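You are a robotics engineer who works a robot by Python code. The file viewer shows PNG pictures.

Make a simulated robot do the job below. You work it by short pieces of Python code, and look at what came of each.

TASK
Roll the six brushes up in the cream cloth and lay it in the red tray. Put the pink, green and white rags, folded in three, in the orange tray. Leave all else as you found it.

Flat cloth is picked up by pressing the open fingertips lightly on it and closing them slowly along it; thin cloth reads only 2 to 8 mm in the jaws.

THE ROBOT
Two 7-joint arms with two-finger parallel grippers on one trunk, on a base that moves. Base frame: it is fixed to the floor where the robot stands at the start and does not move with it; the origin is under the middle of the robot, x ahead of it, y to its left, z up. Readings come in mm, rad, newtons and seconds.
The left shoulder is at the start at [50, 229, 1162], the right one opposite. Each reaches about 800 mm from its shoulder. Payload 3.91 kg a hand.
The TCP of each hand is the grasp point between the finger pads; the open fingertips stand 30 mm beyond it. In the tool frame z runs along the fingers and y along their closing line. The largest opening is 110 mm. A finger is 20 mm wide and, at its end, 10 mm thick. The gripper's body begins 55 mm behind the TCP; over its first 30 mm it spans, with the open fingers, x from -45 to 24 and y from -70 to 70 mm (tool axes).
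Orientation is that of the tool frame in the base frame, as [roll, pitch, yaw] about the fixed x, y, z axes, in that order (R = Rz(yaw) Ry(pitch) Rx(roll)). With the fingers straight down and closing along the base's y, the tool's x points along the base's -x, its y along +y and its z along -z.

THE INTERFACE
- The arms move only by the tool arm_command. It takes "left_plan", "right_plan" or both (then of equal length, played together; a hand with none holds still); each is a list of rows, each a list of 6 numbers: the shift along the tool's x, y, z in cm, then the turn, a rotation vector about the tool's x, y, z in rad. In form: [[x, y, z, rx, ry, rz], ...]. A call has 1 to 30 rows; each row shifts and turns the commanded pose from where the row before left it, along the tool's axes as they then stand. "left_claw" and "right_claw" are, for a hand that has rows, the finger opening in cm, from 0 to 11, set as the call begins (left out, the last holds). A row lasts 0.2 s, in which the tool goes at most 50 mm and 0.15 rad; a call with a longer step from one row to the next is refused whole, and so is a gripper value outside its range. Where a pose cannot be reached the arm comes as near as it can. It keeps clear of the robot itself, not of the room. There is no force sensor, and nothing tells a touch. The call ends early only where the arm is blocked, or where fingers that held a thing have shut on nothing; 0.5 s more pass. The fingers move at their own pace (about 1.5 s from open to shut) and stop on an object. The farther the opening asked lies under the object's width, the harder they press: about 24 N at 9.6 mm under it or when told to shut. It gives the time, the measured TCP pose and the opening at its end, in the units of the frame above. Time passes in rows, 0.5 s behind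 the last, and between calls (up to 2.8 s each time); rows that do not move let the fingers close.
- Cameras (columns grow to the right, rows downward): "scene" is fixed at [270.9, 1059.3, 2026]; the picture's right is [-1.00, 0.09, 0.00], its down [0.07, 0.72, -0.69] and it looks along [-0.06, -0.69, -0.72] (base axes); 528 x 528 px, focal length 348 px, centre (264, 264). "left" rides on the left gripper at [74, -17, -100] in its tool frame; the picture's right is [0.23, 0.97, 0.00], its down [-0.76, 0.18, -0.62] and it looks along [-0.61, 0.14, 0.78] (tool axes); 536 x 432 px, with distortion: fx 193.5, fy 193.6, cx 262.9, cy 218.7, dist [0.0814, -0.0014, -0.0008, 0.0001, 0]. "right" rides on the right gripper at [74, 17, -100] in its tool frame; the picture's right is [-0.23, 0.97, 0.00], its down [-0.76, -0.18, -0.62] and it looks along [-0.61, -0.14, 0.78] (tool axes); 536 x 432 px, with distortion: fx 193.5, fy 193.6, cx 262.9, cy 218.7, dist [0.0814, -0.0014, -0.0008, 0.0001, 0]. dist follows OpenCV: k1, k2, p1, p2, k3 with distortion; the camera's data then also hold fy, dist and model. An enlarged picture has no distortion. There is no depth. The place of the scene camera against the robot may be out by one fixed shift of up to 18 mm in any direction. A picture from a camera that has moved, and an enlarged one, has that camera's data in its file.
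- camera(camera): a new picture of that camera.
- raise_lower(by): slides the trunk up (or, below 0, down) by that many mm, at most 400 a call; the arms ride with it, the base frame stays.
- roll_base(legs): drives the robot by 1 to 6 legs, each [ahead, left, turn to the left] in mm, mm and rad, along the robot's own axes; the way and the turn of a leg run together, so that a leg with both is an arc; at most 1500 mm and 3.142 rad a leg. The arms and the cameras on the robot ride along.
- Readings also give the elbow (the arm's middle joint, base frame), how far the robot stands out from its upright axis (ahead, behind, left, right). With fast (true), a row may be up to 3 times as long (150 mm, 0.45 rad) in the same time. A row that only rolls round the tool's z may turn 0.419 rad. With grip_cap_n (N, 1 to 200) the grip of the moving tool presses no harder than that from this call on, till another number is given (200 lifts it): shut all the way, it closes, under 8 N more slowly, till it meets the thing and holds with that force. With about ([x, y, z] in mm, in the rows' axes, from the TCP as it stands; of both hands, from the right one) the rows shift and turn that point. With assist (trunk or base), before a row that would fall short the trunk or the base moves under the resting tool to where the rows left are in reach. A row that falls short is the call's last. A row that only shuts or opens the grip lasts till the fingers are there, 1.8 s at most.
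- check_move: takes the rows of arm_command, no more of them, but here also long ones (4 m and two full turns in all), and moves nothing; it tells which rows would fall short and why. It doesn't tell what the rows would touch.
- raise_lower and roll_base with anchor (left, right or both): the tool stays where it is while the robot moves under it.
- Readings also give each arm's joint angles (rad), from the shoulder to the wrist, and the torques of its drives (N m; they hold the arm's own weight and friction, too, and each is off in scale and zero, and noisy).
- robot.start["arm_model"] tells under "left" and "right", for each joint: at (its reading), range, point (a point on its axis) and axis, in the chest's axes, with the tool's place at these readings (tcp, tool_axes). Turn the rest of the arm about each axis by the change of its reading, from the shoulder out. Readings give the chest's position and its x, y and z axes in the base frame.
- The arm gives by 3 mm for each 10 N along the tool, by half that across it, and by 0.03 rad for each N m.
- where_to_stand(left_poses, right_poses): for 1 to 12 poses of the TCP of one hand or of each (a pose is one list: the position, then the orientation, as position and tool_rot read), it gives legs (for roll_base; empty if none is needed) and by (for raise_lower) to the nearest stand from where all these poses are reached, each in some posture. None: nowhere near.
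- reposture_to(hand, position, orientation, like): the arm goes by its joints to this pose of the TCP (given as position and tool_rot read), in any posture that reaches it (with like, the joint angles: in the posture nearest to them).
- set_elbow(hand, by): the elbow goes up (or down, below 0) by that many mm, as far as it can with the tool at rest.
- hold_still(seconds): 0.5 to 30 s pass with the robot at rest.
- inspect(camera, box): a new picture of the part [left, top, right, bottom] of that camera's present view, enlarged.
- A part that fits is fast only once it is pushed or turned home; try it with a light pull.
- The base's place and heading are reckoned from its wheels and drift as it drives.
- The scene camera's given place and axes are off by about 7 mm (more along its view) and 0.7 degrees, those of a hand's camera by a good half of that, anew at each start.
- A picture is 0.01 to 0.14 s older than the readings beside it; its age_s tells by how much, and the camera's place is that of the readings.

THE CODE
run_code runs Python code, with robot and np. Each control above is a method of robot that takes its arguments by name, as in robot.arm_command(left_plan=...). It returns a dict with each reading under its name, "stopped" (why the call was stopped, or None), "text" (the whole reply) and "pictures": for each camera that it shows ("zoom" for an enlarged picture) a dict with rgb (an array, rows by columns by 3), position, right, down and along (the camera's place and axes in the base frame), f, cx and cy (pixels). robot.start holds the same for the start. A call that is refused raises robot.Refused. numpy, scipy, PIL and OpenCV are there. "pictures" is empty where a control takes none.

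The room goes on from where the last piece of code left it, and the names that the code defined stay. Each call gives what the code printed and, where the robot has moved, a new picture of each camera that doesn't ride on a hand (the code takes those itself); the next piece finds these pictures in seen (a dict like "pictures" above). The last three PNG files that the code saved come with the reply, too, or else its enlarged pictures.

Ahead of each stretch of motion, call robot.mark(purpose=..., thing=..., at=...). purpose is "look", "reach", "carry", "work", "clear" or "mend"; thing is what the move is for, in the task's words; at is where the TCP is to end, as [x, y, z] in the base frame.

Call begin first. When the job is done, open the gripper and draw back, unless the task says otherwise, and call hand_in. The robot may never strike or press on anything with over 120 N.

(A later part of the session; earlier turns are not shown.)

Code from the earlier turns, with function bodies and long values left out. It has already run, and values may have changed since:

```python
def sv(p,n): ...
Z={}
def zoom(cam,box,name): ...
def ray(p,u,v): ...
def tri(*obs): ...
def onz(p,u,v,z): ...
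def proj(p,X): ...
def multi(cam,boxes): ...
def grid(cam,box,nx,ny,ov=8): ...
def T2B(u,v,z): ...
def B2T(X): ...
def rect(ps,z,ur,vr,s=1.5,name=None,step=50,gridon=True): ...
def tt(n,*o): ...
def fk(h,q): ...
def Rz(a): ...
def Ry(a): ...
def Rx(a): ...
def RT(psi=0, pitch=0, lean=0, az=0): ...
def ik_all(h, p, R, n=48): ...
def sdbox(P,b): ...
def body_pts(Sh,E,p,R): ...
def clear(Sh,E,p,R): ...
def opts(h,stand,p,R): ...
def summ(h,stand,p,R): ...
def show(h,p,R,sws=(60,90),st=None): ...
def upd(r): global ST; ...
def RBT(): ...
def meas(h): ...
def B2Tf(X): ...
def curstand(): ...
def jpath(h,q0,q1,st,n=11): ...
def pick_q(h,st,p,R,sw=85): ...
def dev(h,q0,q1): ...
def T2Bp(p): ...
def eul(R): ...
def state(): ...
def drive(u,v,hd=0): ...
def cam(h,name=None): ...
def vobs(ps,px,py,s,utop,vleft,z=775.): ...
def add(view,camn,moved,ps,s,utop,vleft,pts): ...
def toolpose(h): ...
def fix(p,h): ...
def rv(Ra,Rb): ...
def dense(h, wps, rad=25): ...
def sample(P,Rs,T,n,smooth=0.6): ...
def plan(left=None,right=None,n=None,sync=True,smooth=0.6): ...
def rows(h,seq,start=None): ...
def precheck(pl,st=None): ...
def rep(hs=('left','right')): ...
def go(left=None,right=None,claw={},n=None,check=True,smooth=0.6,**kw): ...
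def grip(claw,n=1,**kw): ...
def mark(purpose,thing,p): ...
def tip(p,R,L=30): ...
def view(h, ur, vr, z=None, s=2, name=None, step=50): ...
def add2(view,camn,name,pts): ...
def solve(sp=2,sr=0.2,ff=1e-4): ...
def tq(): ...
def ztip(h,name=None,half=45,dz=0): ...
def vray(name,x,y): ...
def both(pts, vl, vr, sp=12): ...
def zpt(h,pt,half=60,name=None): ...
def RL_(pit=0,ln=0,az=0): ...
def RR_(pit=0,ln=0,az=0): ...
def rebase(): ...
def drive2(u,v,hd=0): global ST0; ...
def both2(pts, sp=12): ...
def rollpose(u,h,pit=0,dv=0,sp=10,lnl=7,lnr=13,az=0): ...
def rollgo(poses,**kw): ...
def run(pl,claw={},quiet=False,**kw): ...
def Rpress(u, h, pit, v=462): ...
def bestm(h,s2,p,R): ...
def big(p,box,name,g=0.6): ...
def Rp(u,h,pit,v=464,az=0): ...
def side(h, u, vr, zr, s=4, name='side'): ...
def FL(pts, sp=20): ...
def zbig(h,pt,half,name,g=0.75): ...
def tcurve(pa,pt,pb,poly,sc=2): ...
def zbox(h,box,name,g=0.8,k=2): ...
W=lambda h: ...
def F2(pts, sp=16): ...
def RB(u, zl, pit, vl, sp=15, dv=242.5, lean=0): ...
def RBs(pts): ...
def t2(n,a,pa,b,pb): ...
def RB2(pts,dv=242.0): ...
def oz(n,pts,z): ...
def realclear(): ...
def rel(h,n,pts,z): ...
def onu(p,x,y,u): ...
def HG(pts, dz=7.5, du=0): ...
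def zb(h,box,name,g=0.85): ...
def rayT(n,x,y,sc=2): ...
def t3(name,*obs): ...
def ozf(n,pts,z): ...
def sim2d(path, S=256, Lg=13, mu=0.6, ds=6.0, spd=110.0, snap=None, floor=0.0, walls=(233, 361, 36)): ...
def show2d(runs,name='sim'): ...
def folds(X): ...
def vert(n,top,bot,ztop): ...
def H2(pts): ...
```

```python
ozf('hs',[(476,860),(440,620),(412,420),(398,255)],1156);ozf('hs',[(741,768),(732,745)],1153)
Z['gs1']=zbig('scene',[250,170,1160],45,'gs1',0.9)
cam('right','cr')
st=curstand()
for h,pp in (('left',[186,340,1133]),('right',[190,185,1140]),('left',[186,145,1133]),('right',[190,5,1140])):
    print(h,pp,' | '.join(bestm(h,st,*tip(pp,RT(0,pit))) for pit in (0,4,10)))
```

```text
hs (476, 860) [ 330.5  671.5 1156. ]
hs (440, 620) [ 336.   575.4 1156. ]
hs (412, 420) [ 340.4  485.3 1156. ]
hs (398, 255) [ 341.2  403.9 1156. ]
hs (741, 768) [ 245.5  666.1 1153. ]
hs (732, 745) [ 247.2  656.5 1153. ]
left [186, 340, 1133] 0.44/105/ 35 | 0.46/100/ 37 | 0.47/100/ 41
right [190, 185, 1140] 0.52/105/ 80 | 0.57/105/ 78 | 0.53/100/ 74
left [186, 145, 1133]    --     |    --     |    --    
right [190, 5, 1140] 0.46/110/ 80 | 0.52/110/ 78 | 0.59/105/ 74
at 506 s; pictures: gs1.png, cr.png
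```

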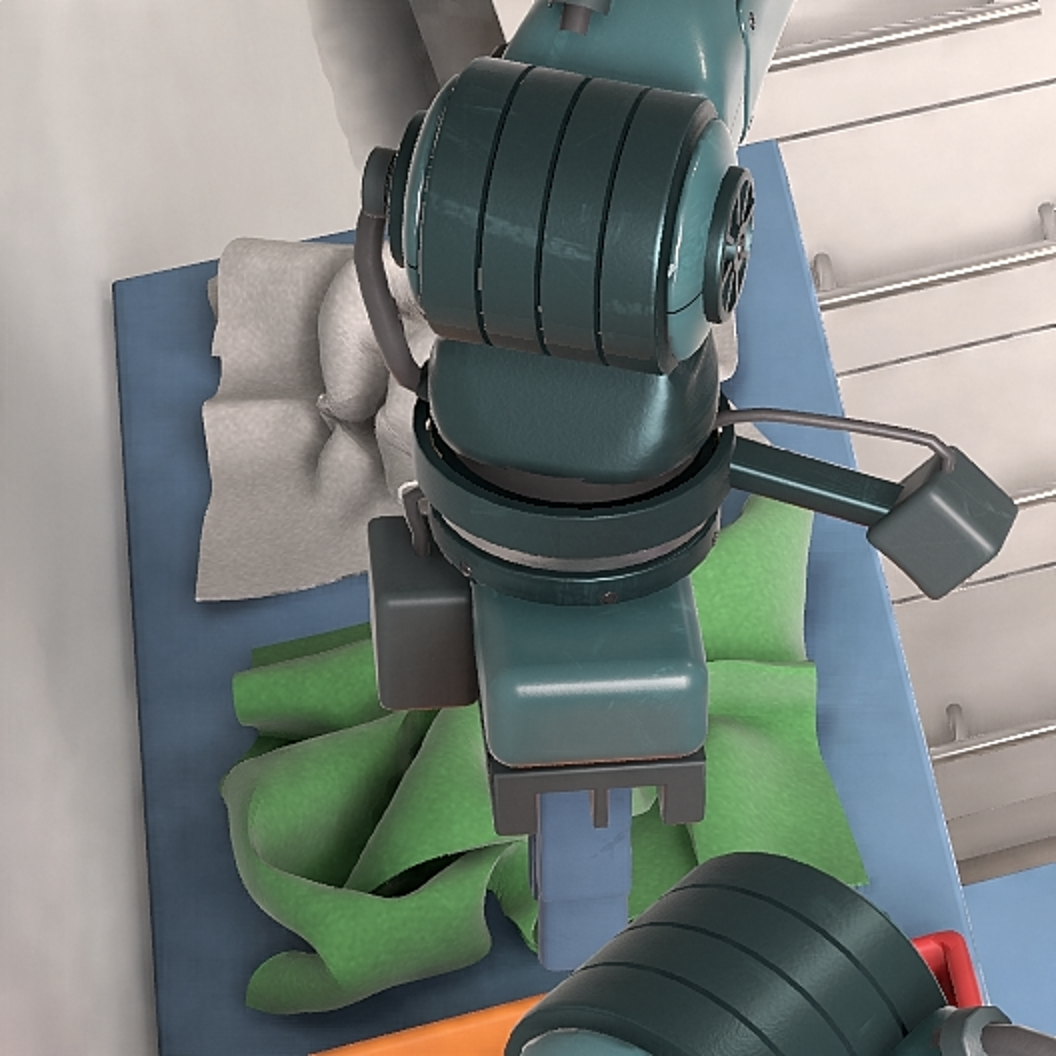

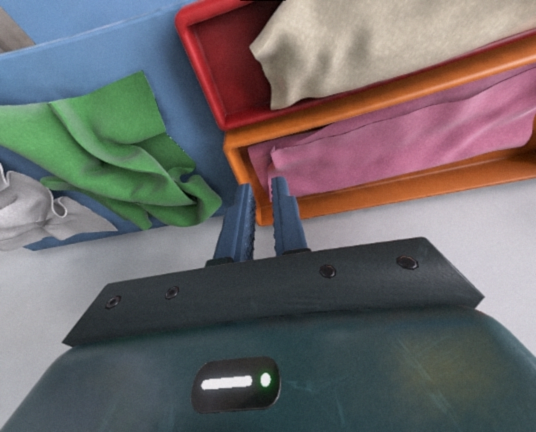

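```python
mark('reach','green rag',[125,345,1235])
r=go(left=[tip([185,560,1240],RT(0,12)),tip([128,348,1205],RT(0,10))],right=[tip([180,330,1247],RT(0,12)),tip([128,180,1212],RT(0,10))],claw={'left':34,'right':34})
Z['gl1']=zbig('left',[215,300,1140],65,'gl1',0.85)
Z['gr1']=zbig('right',[215,200,1150],65,'gr1',0.75)
Z['gs1']=zbig('scene',[230,200,1160],32,'gs1',0.9)
```

```text
left 9 rows; min clearance (124, 'wall', 0, 95) min margin 0.34 end q [ 2.05  0.11 -1.61  1.69  1.87 -1.53  1.57]
right 9 rows; min clearance (125, 'wall', 0, 110) min margin 0.38 end q [ 2.17  1.02 -1.73  2.13  1.86 -1.63  1.1 ]
 t508.8 left [ 121.   345.4 1233.1] err [-1.8 -2.6 -1.4] [ 0.1  0.4 -0.4] w 33.7 q [ 2.12  0.09 -1.68  1.68  1.94 -1.47  1.54] Ez 1440 zc 1281
 t508.8 right [ 122.7  179.5 1241.8] err [-0.1 -0.5  0.3] [-0.  -0.   0.2] w 33.7 q [ 2.1   1.03 -1.66  2.13  1.85 -1.66  1.1 ] Ez 1370 zc 1281
at 509 s; pictures: scene, gl1.png, gr1.png, gs1.png
```

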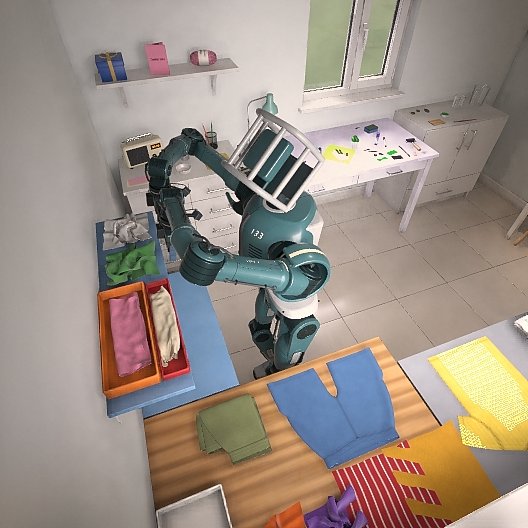

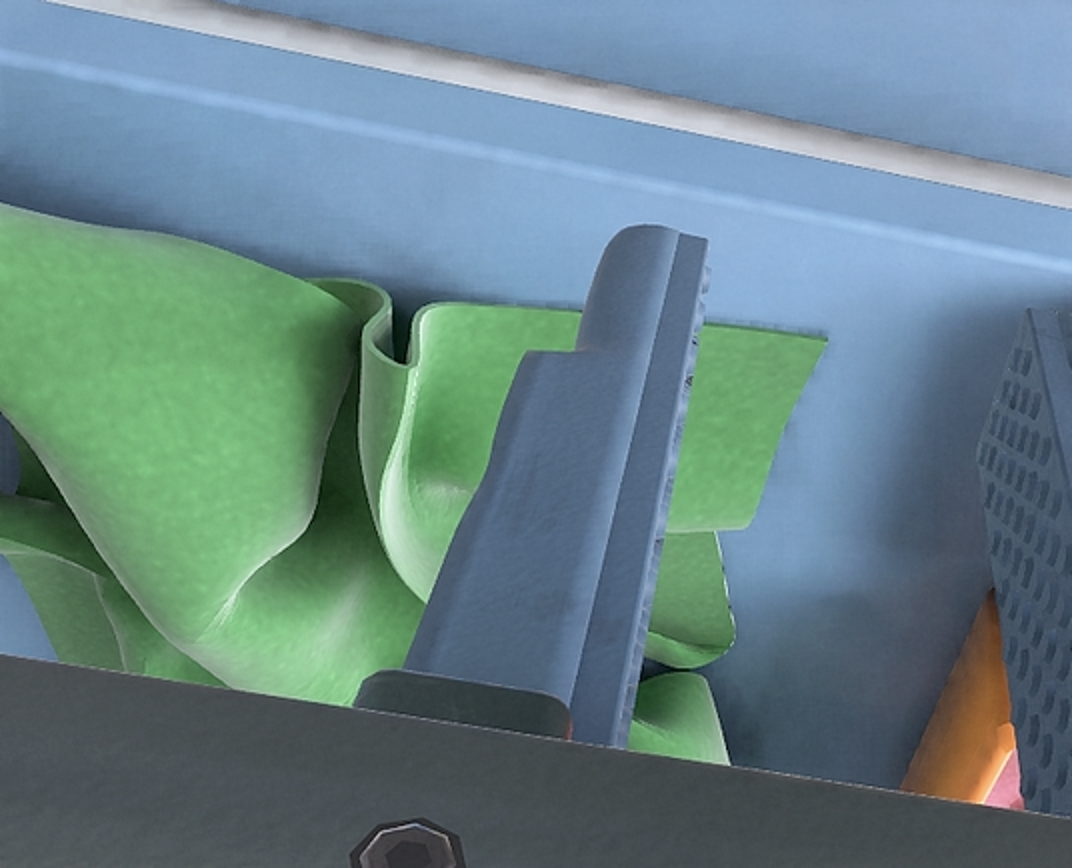

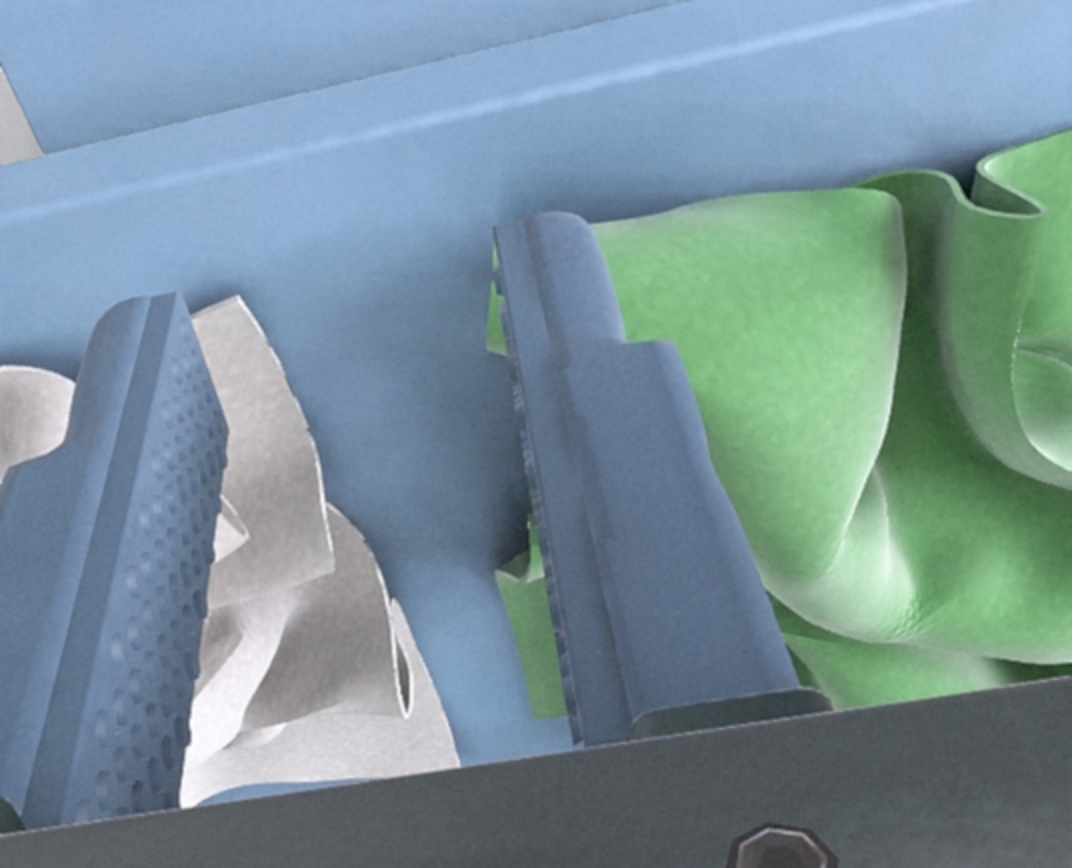

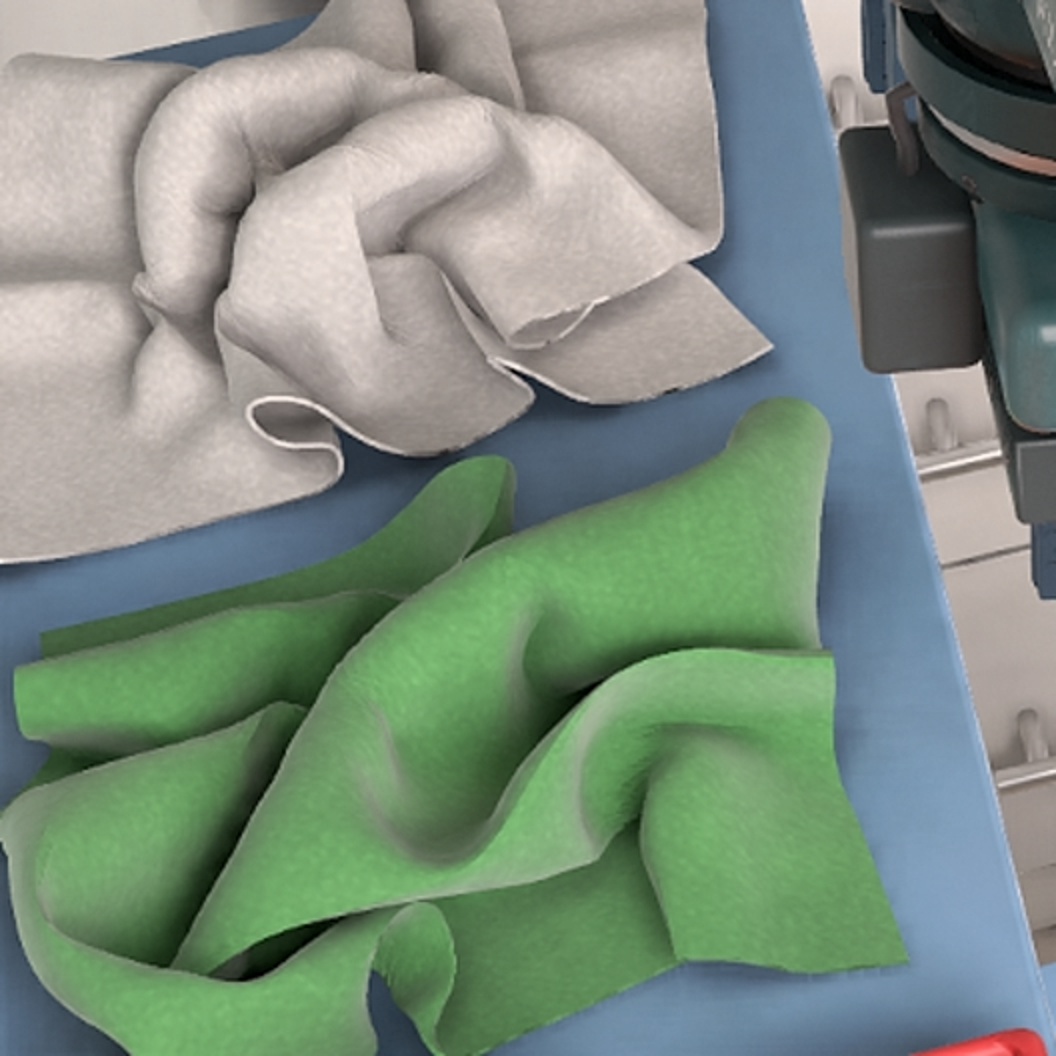

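```python
Z['gl2']=zbig('left',[200,215,1145],45,'gl2',0.75)
Z['gr2']=zbig('right',[195,200,1155],32,'gr2',0.7)
zbig('scene',[300,560,1160],55,'hs')
```

```text
at 509 s; pictures: gl2.png, gr2.png, hs.png
```

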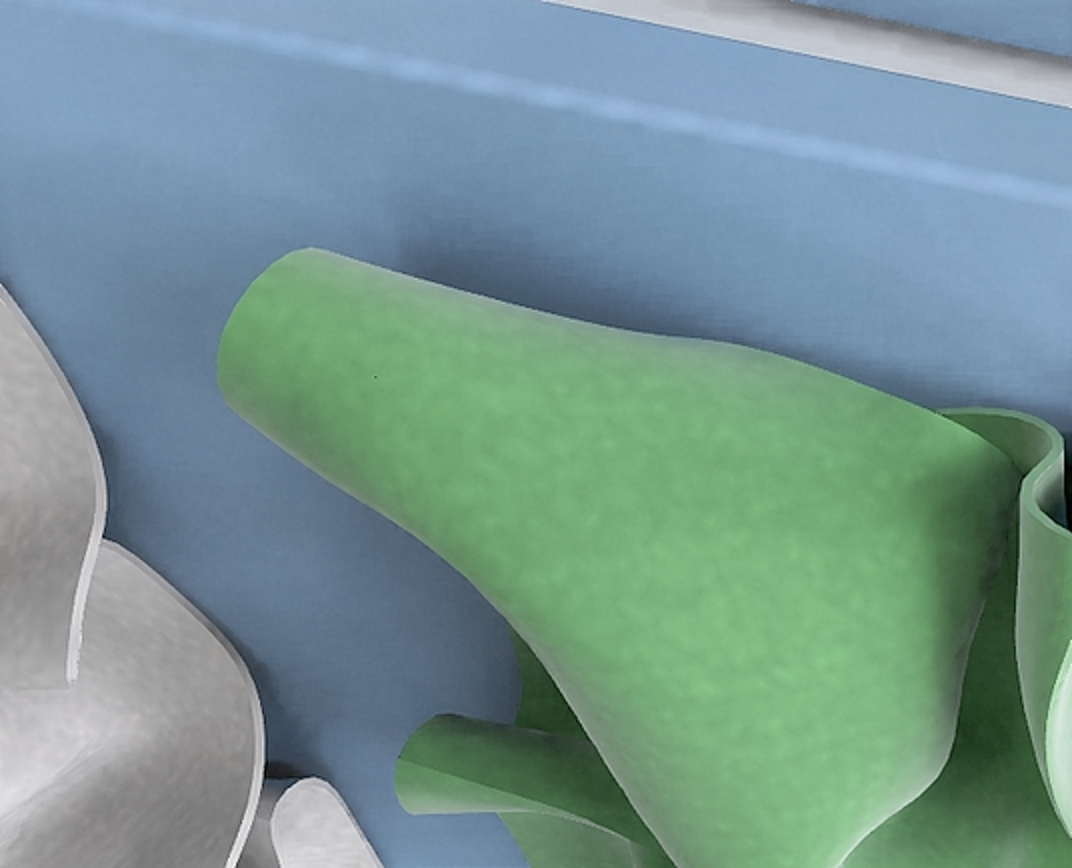

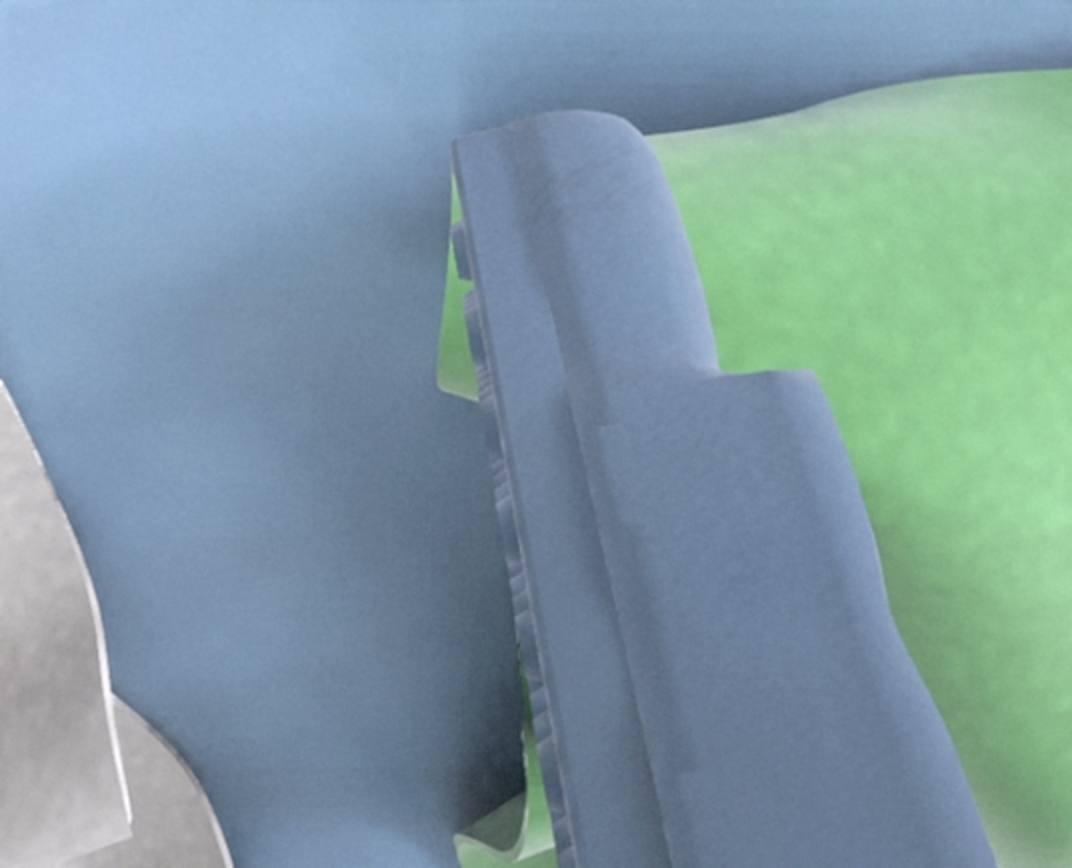

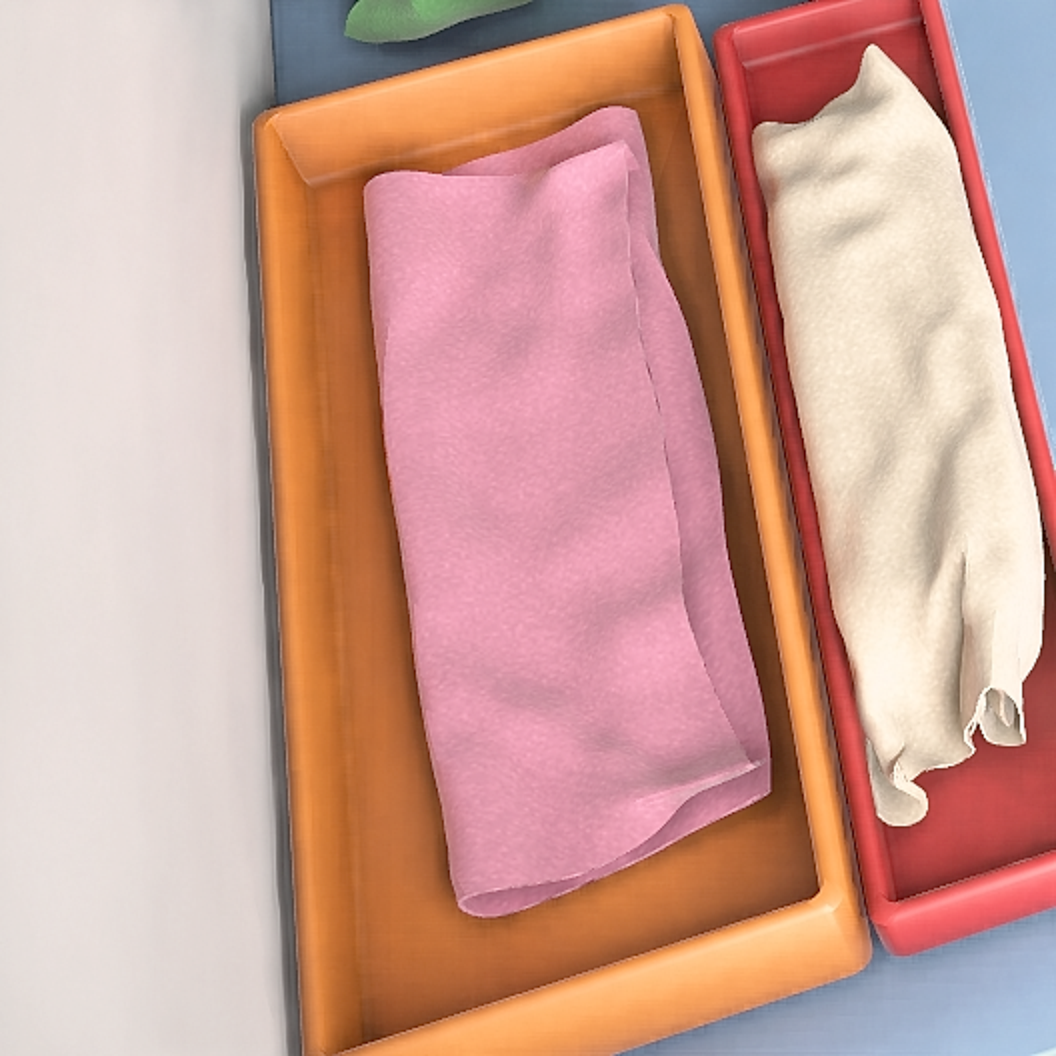

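```python
ozf('gl1',[(828,338),(705,324),(430,304),(750,527),(310,279)],1134)
ozf('gr1',[(860,185),(950,177),(1070,130)],1141)
t3('loop near',('gl2','l',310,248),('gr2','r',452,165));t3('loop far',('gl2','l',218,370),('gr2','r',437,385))
for pit in (20,28,35): print(pit,bestm('right',st,*tip([150,192,1162],RT(0,pit))))
r=go(left=[tip([176,343,1152],RT(0,4))+(25,)],right=[tip([150,188,1163],RT(0,30))+(25,)])
Z['gl3']=zbig('left',[190,335,1135],45,'gl3',0.85)
Z['gr3']=zbig('right',[205,205,1150],42,'gr3',0.65)
```

```text
gl1 (828, 338) [ 182.7  351.2 1134. ]
gl1 (705, 324) [ 185.   329.1 1134. ]
gl1 (430, 304) [ 192.7  280.6 1134. ]
gl1 (750, 527) [ 236.2  345.6 1134. ]
gl1 (310, 279) [ 192.3  260.  1134. ]
gr1 (860, 185) [ 178.2  258.3 1141. ]
gr1 (950, 177) [ 180.2  273.2 1141. ]
gr1 (1070, 130) [ 175.5  291.7 1141. ]
loop near [ 159.3  212.2 1160.1] [4.4, 4.4]
loop far [ 167.4  208.1 1172.8] [2.9, 2.9]
20 0.25/ 80/ 99
28 0.14/ 70/ 97
35 0.04/ 60/ 95
left 3 rows; min clearance (57, 'orange', 2, 115) min margin 0.45 end q [ 2.    0.05 -1.8   1.48  1.95 -1.41  1.36]
right 3 rows; min clearance (97, 'shelf', 2, 95) min margin 0.11 end q [ 2.01  1.12 -1.74  2.4   1.37 -1.43  1.3 ]
 t510.5 left [ 172.   341.  1180.6] err [-1.9 -2.  -1.3] [ 0.5  0.2 -0.3] w 33.7 q [ 1.97  0.04 -1.77  1.48  1.93 -1.44  1.37] Ez 1399 zc 1281
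 t510.5 right [ 134.3  187.1 1189.3] err [-0.7 -0.9  0.3] [-0.  -0.1  0.1] w 33.7 q [ 2.    1.12 -1.72  2.4   1.36 -1.44  1.3 ] Ez 1341 zc 1281
at 511 s; pictures: scene, gl3.png, gr3.png
```

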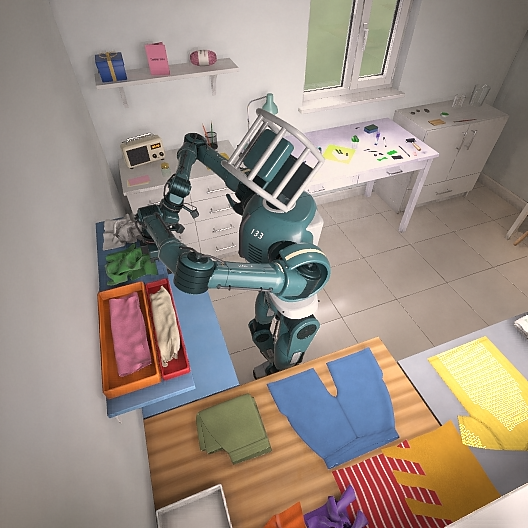

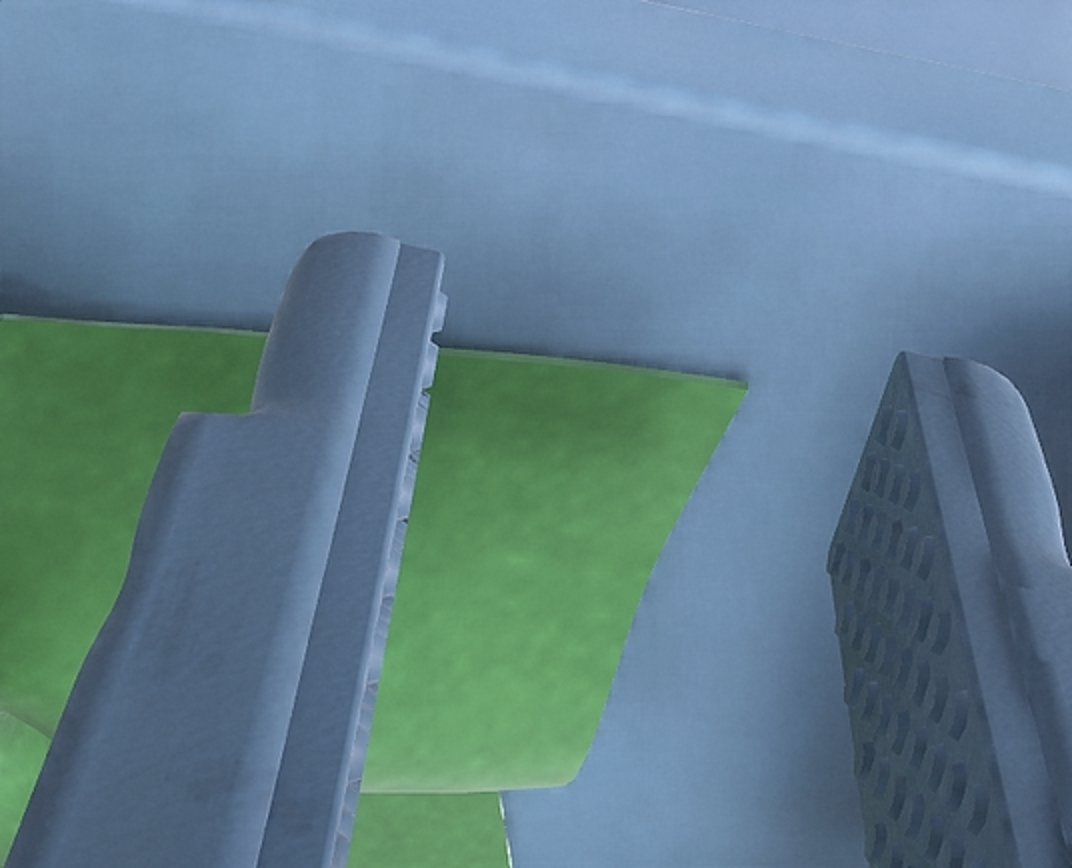

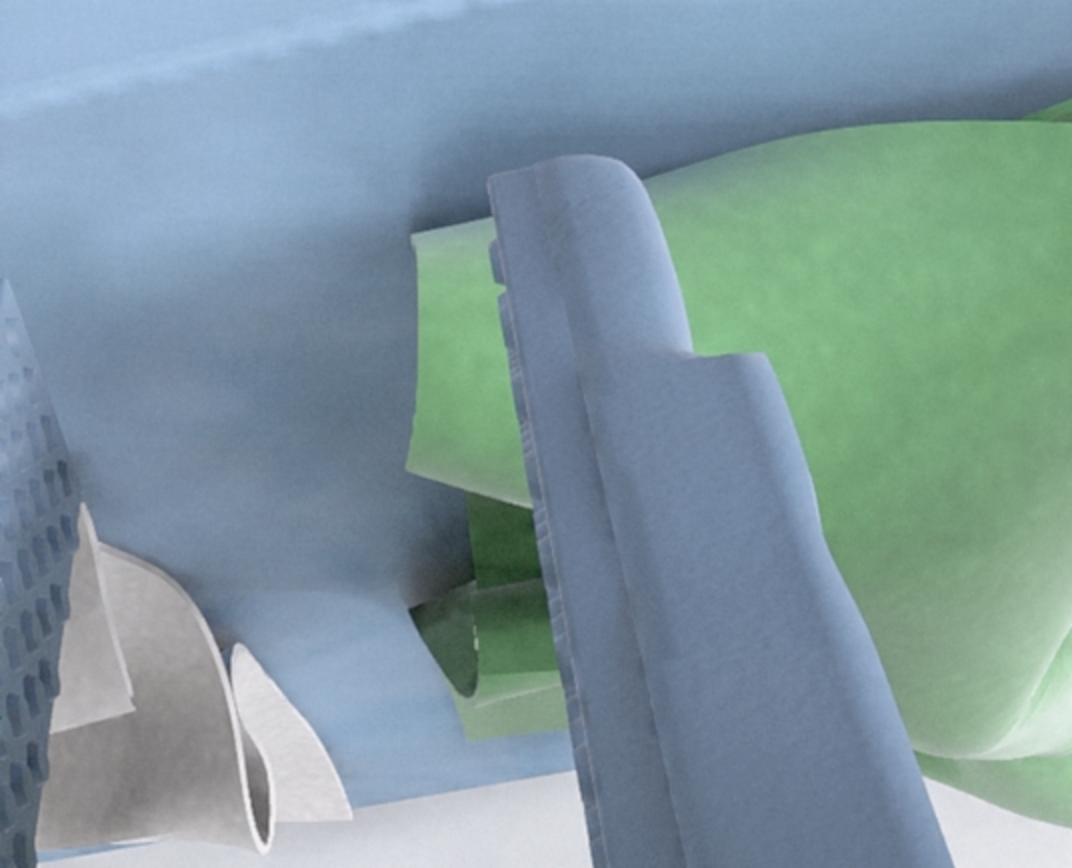

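```python
t2('Lc','gl1',(828,338),'gl3',(749,385)); t2('Lside','gl1',(750,527),'gl3',(577,781))
t2('lobe front','gr2',(452,165),'gr3',(413,236)); t2('lobe top','gr2',(437,385),'gr3',(407,468))
t2('loop2 foot','gr2',(454,836),'gr3',(409,608));t2('far corner','gr1',(533,717),'gr3',(466,738));t2('edge','gr1',(860,185),'gr3',(1025,120))
ozf('gr3',[(413,236),(650,178),(850,128),(1025,120),(467,494),(472,582)],1141)
ozf('gl3',[(749,385),(440,350),(0,317),(640,600)],1134)
```

```text
Lc [ 547.1  252.5 1142.7] T [ 175.8  350.4 1142.7] [0.3, 0.3]
Lside [ 582.8  254.7 1157.1] T [ 210.9  343.4 1157.1] [0.0, 0.0]
lobe front [ 581.8  102.1 1144.7] T [ 171.2  196.1 1144.7] [0.2, 0.2]
lobe top [ 590.8  100.1 1162.6] T [ 179.4  191.9 1162.6] [0.4, 0.4]
loop2 foot [ 675.9  113.7 1141.5] T [ 265.1  183.4 1141.5] [0.2, 0.2]
far corner [ 741.3  131.8 1138.6] T [ 333.   184.3 1138.6] [0.1, 0.1]
edge [ 573.3  159.5 1141.9] T [ 177.5  253.8 1141.9] [4.1, 4.1]
gr3 (413, 236) [ 177.2  196.  1141. ]
gr3 (650, 178) [ 175.5  217.4 1141. ]
gr3 (850, 128) [ 174.   234.6 1141. ]
gr3 (1025, 120) [ 178.3  249.9 1141. ]
gr3 (467, 494) [ 234.2  194.8 1141. ]
gr3 (472, 582) [ 261.2  192.5 1141. ]
gl3 (749, 385) [ 181.4  352.4 1134. ]
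gl3 (440, 350) [ 184.1  325.1 1134. ]
gl3 (0, 317) [ 189.4  287.6 1134. ]
gl3 (640, 600) [ 207.7  348.3 1134. ]
at 511 s; pictures: none, as the robot has not moved
```

```python
def line2(a,pa,b,pb,v):
    A=[];B=[]
    for n,pts in((a,pa),(b,pb)):
        o,d1=rayT(n,*pts[0]);_,d2=rayT(n,*pts[1]);nn=np.cross(d1,d2);nn/=np.linalg.norm(nn);A.append([nn[0],nn[2]]);B.append(nn@o-nn[1]*v)
    print(a,b,np.linalg.solve(A,B).round(1),np.linalg.cond(A).round(1))
line2('gl1',[(0,57),(1072,268)],'gl3',[(140,6),(1072,180)],340)
line2('gr1',[(0,219),(900,13)],'gr3',[(0,105),(450,4)],190)
```

```text
gl1 gl3 [ 155.9 1137.6] 12.2
gr1 gr3 [ 150.5 1137.8] 5.6
at 511 s; pictures: none, as the robot has not moved
```

```python
RLp=RT(5,2)
r=go(left=[tip([186,341,1146],RLp)+(8,),tip([190,340.5,1141],RLp)+(4,)],right=[tip([160,207,1148],RT(0,14))+(14,),tip([196,208,1146],RT(0,3))+(7,)],smooth=0.3)
Z['gl4']=zbig('left',[190,335,1137],40,'gl4',0.85)
Z['gr4']=zbig('right',[205,208,1146],45,'gr4',0.65)
Z['gs2']=zbig('scene',[230,200,1160],32,'gs2',0.9)
```

```text
left 10 rows; min clearance (44, 'orange', 9, 115) min margin 0.42 end q [ 1.97  0.02 -1.82  1.39  1.98 -1.41  1.38]
right 10 rows; min clearance (82, 'shelf', 5, 95) min margin 0.17 end q [ 1.86  0.82 -1.67  1.84  1.75 -1.6   1.01]
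 t512.9 left [ 187.1  338.6 1169.8] err [-1.8 -1.9 -1.2] [ 0.2  0.2 -0.4] w 33.7 q [ 1.93  0.02 -1.78  1.39  1.94 -1.45  1.39] Ez 1387 zc 1281
 t512.9 right [ 194.4  208.1 1176.2] err [-0.1  0.1  0.2] [-0.   0.2  0.1] w 33.7 q [ 1.92  0.81 -1.74  1.84  1.78 -1.57  1.  ] Ez 1354 zc 1281
at 513 s; pictures: scene, gl4.png, gr4.png, gs2.png
```

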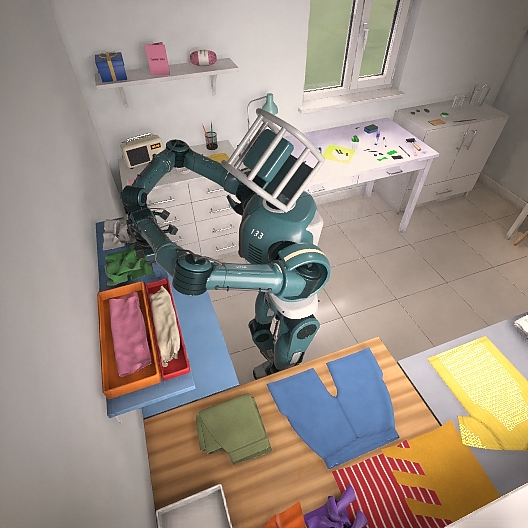

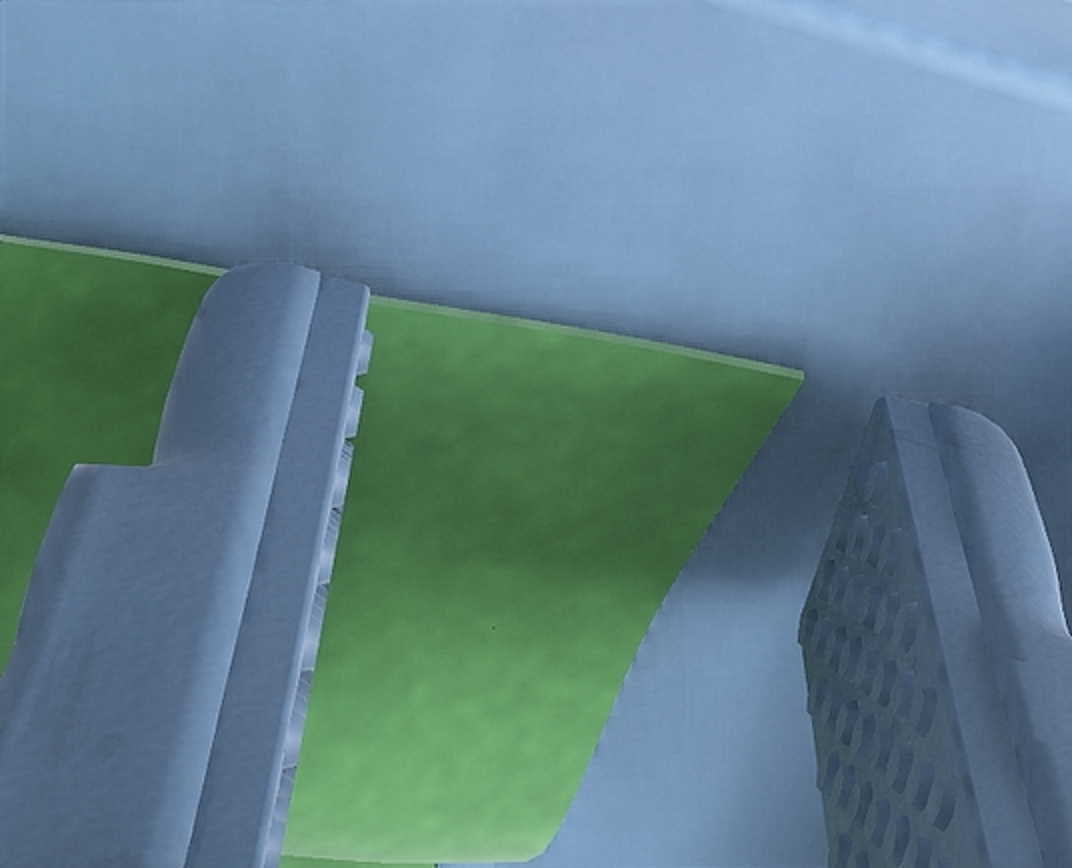

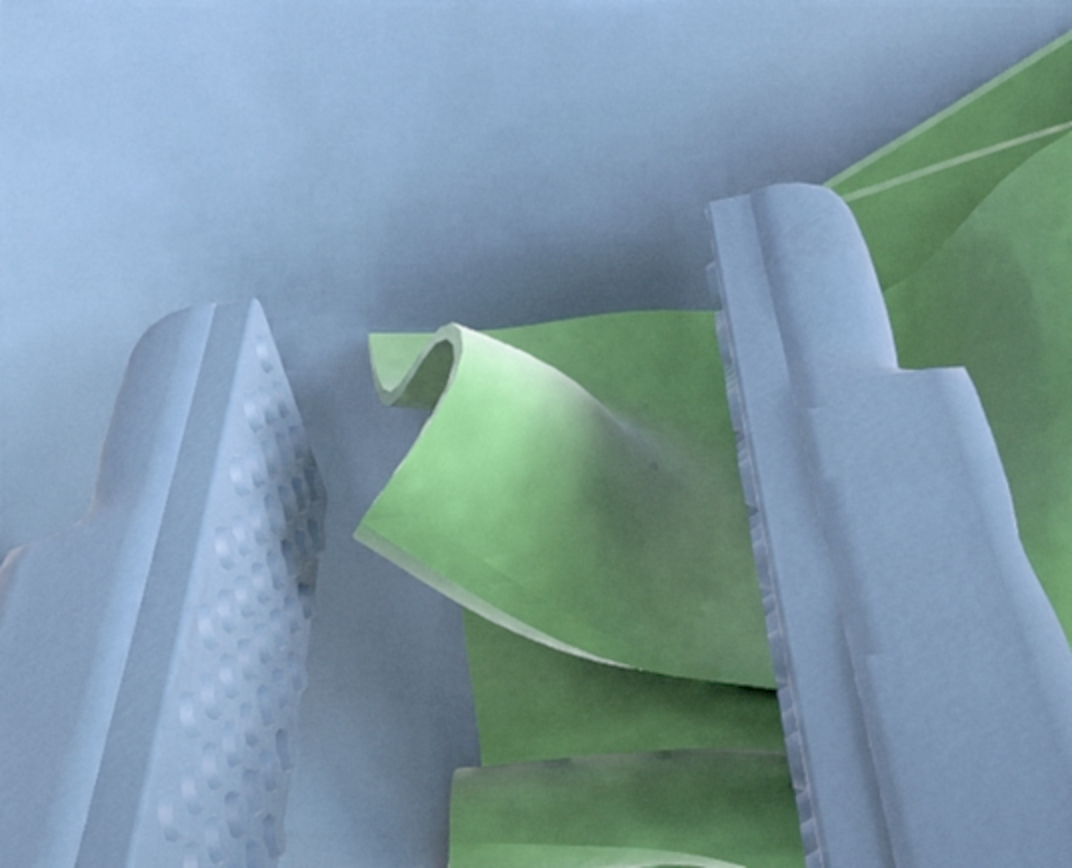

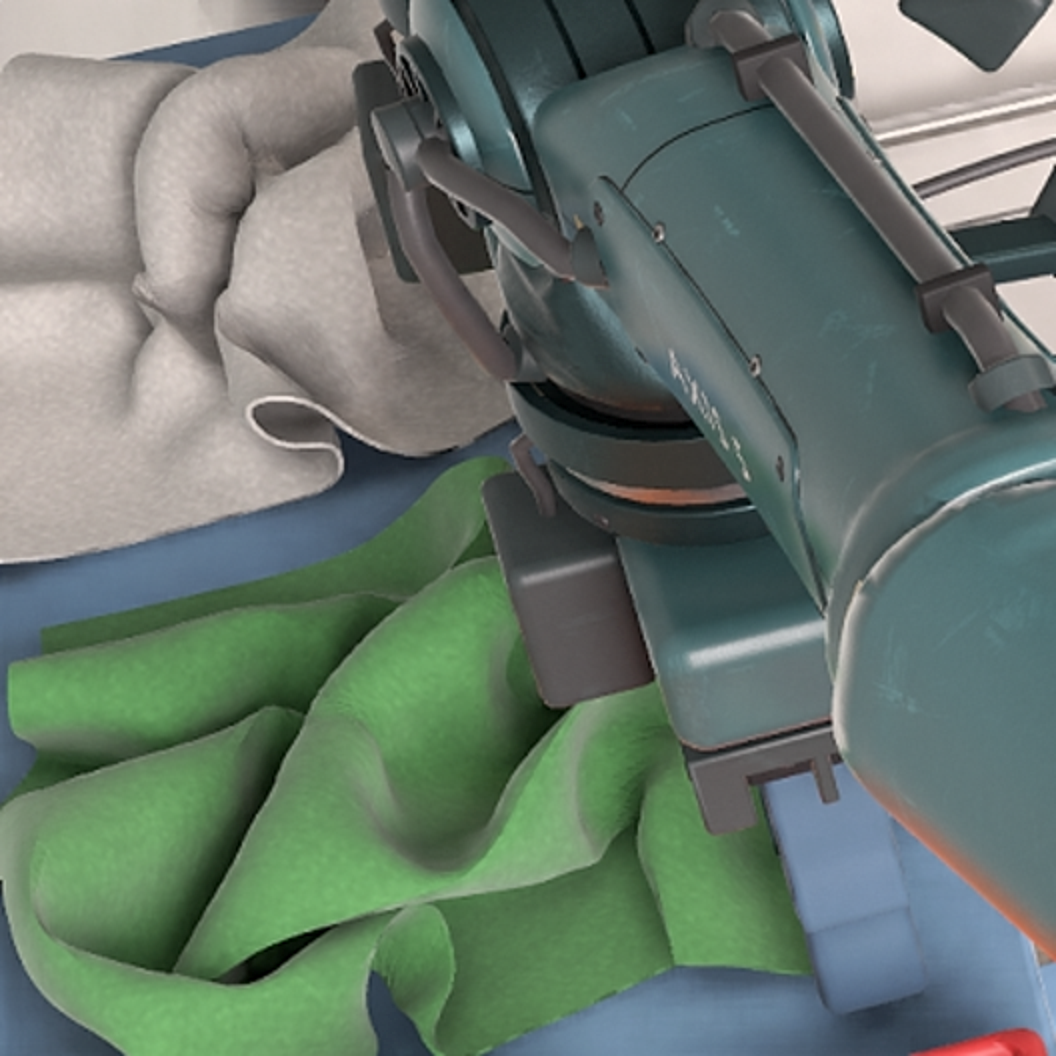

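```python
Z['gr5']=zbig('right',[205,240,1146],60,'gr5',0.65)
Z['gl5']=zbig('left',[200,240,1140],50,'gl5',0.75)
```

```text
at 513 s; pictures: gr5.png, gl5.png
```

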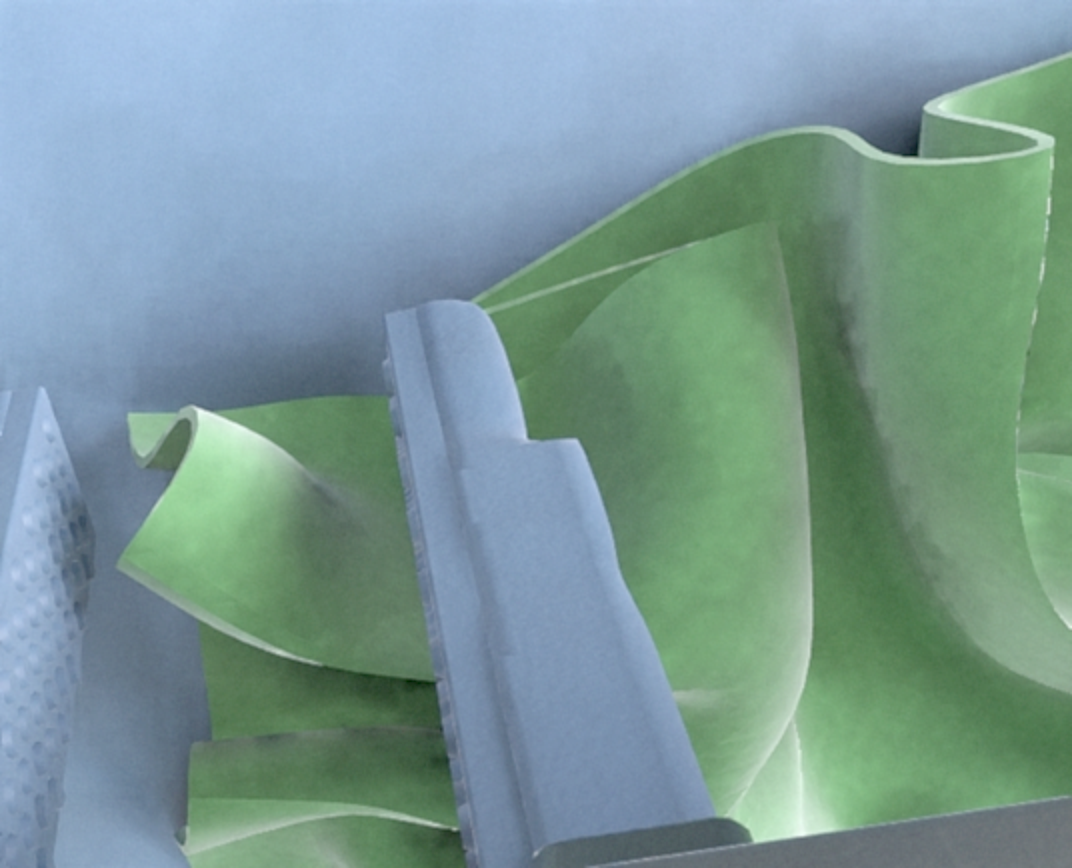

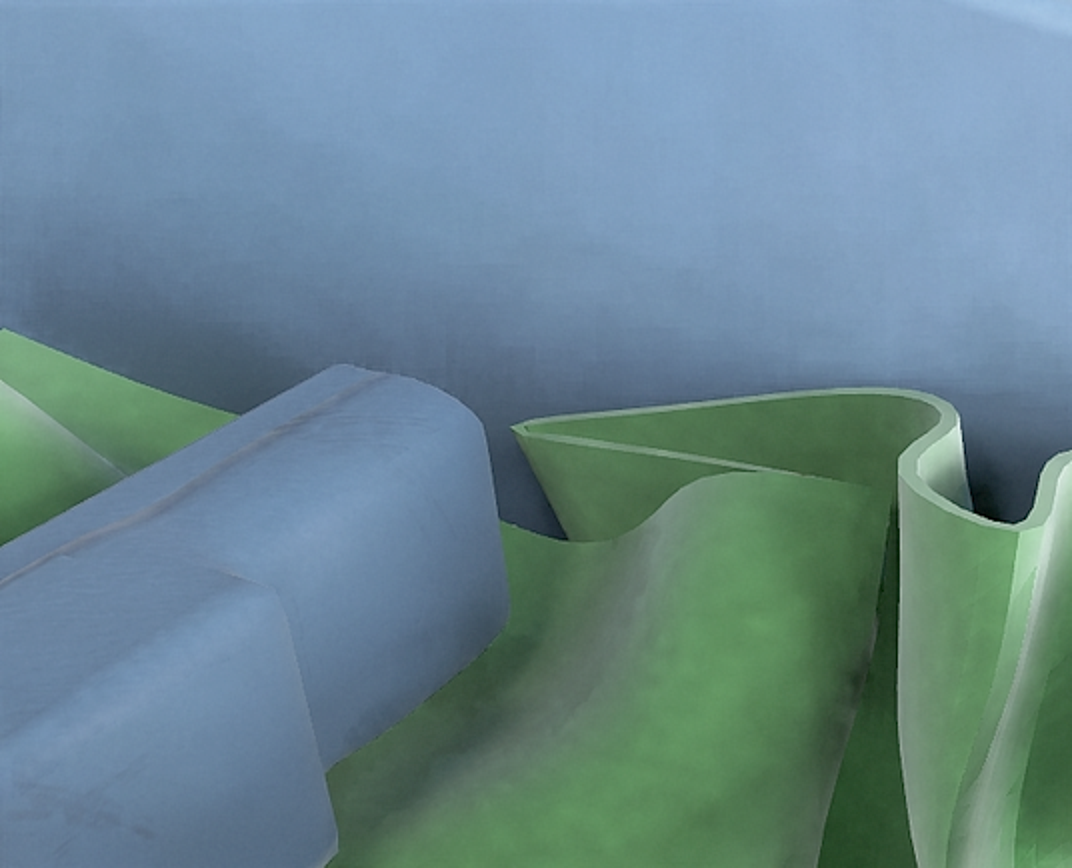

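```python
mark('work','green rag',[200,208,1184])
r=go(left=[tip([189,340.5,1134.5],RLp)+(3,)],right=[tip([200,206,1153],RT(0,3))+(4,)],check=False)
tq()
Z['gl4']=zbig('left',[190,335,1137],40,'gl4',0.85)
Z['gr6']=zbig('right',[205,208,1150],45,'gr6',0.65)
```

```text
t513.9 left [ 186.7  338.4 1166.1] err [-1.3 -2.1  1.6] [-0.1 -0.  -0.3] w 33.7 q [ 1.93  0.02 -1.78  1.4   1.93 -1.44  1.4 ] Ez 1386 zc 1281
 t513.9 right [ 198.2  205.4 1182.6] err [-0.2 -0.6 -0.4] [0.  0.1 0.1] w 33.7 q [ 1.94  0.81 -1.76  1.81  1.79 -1.57  0.98] Ez 1361 zc 1281
  tq {'left': [10.03, 2.09, 4.58, -1.23, 0.25, -0.23, -0.06], 'right': [15.59, -1.85, 4.33, -2.19, -0.07, -0.05, 0.04]}
at 514 s; pictures: scene, gl4.png, gr6.png
```

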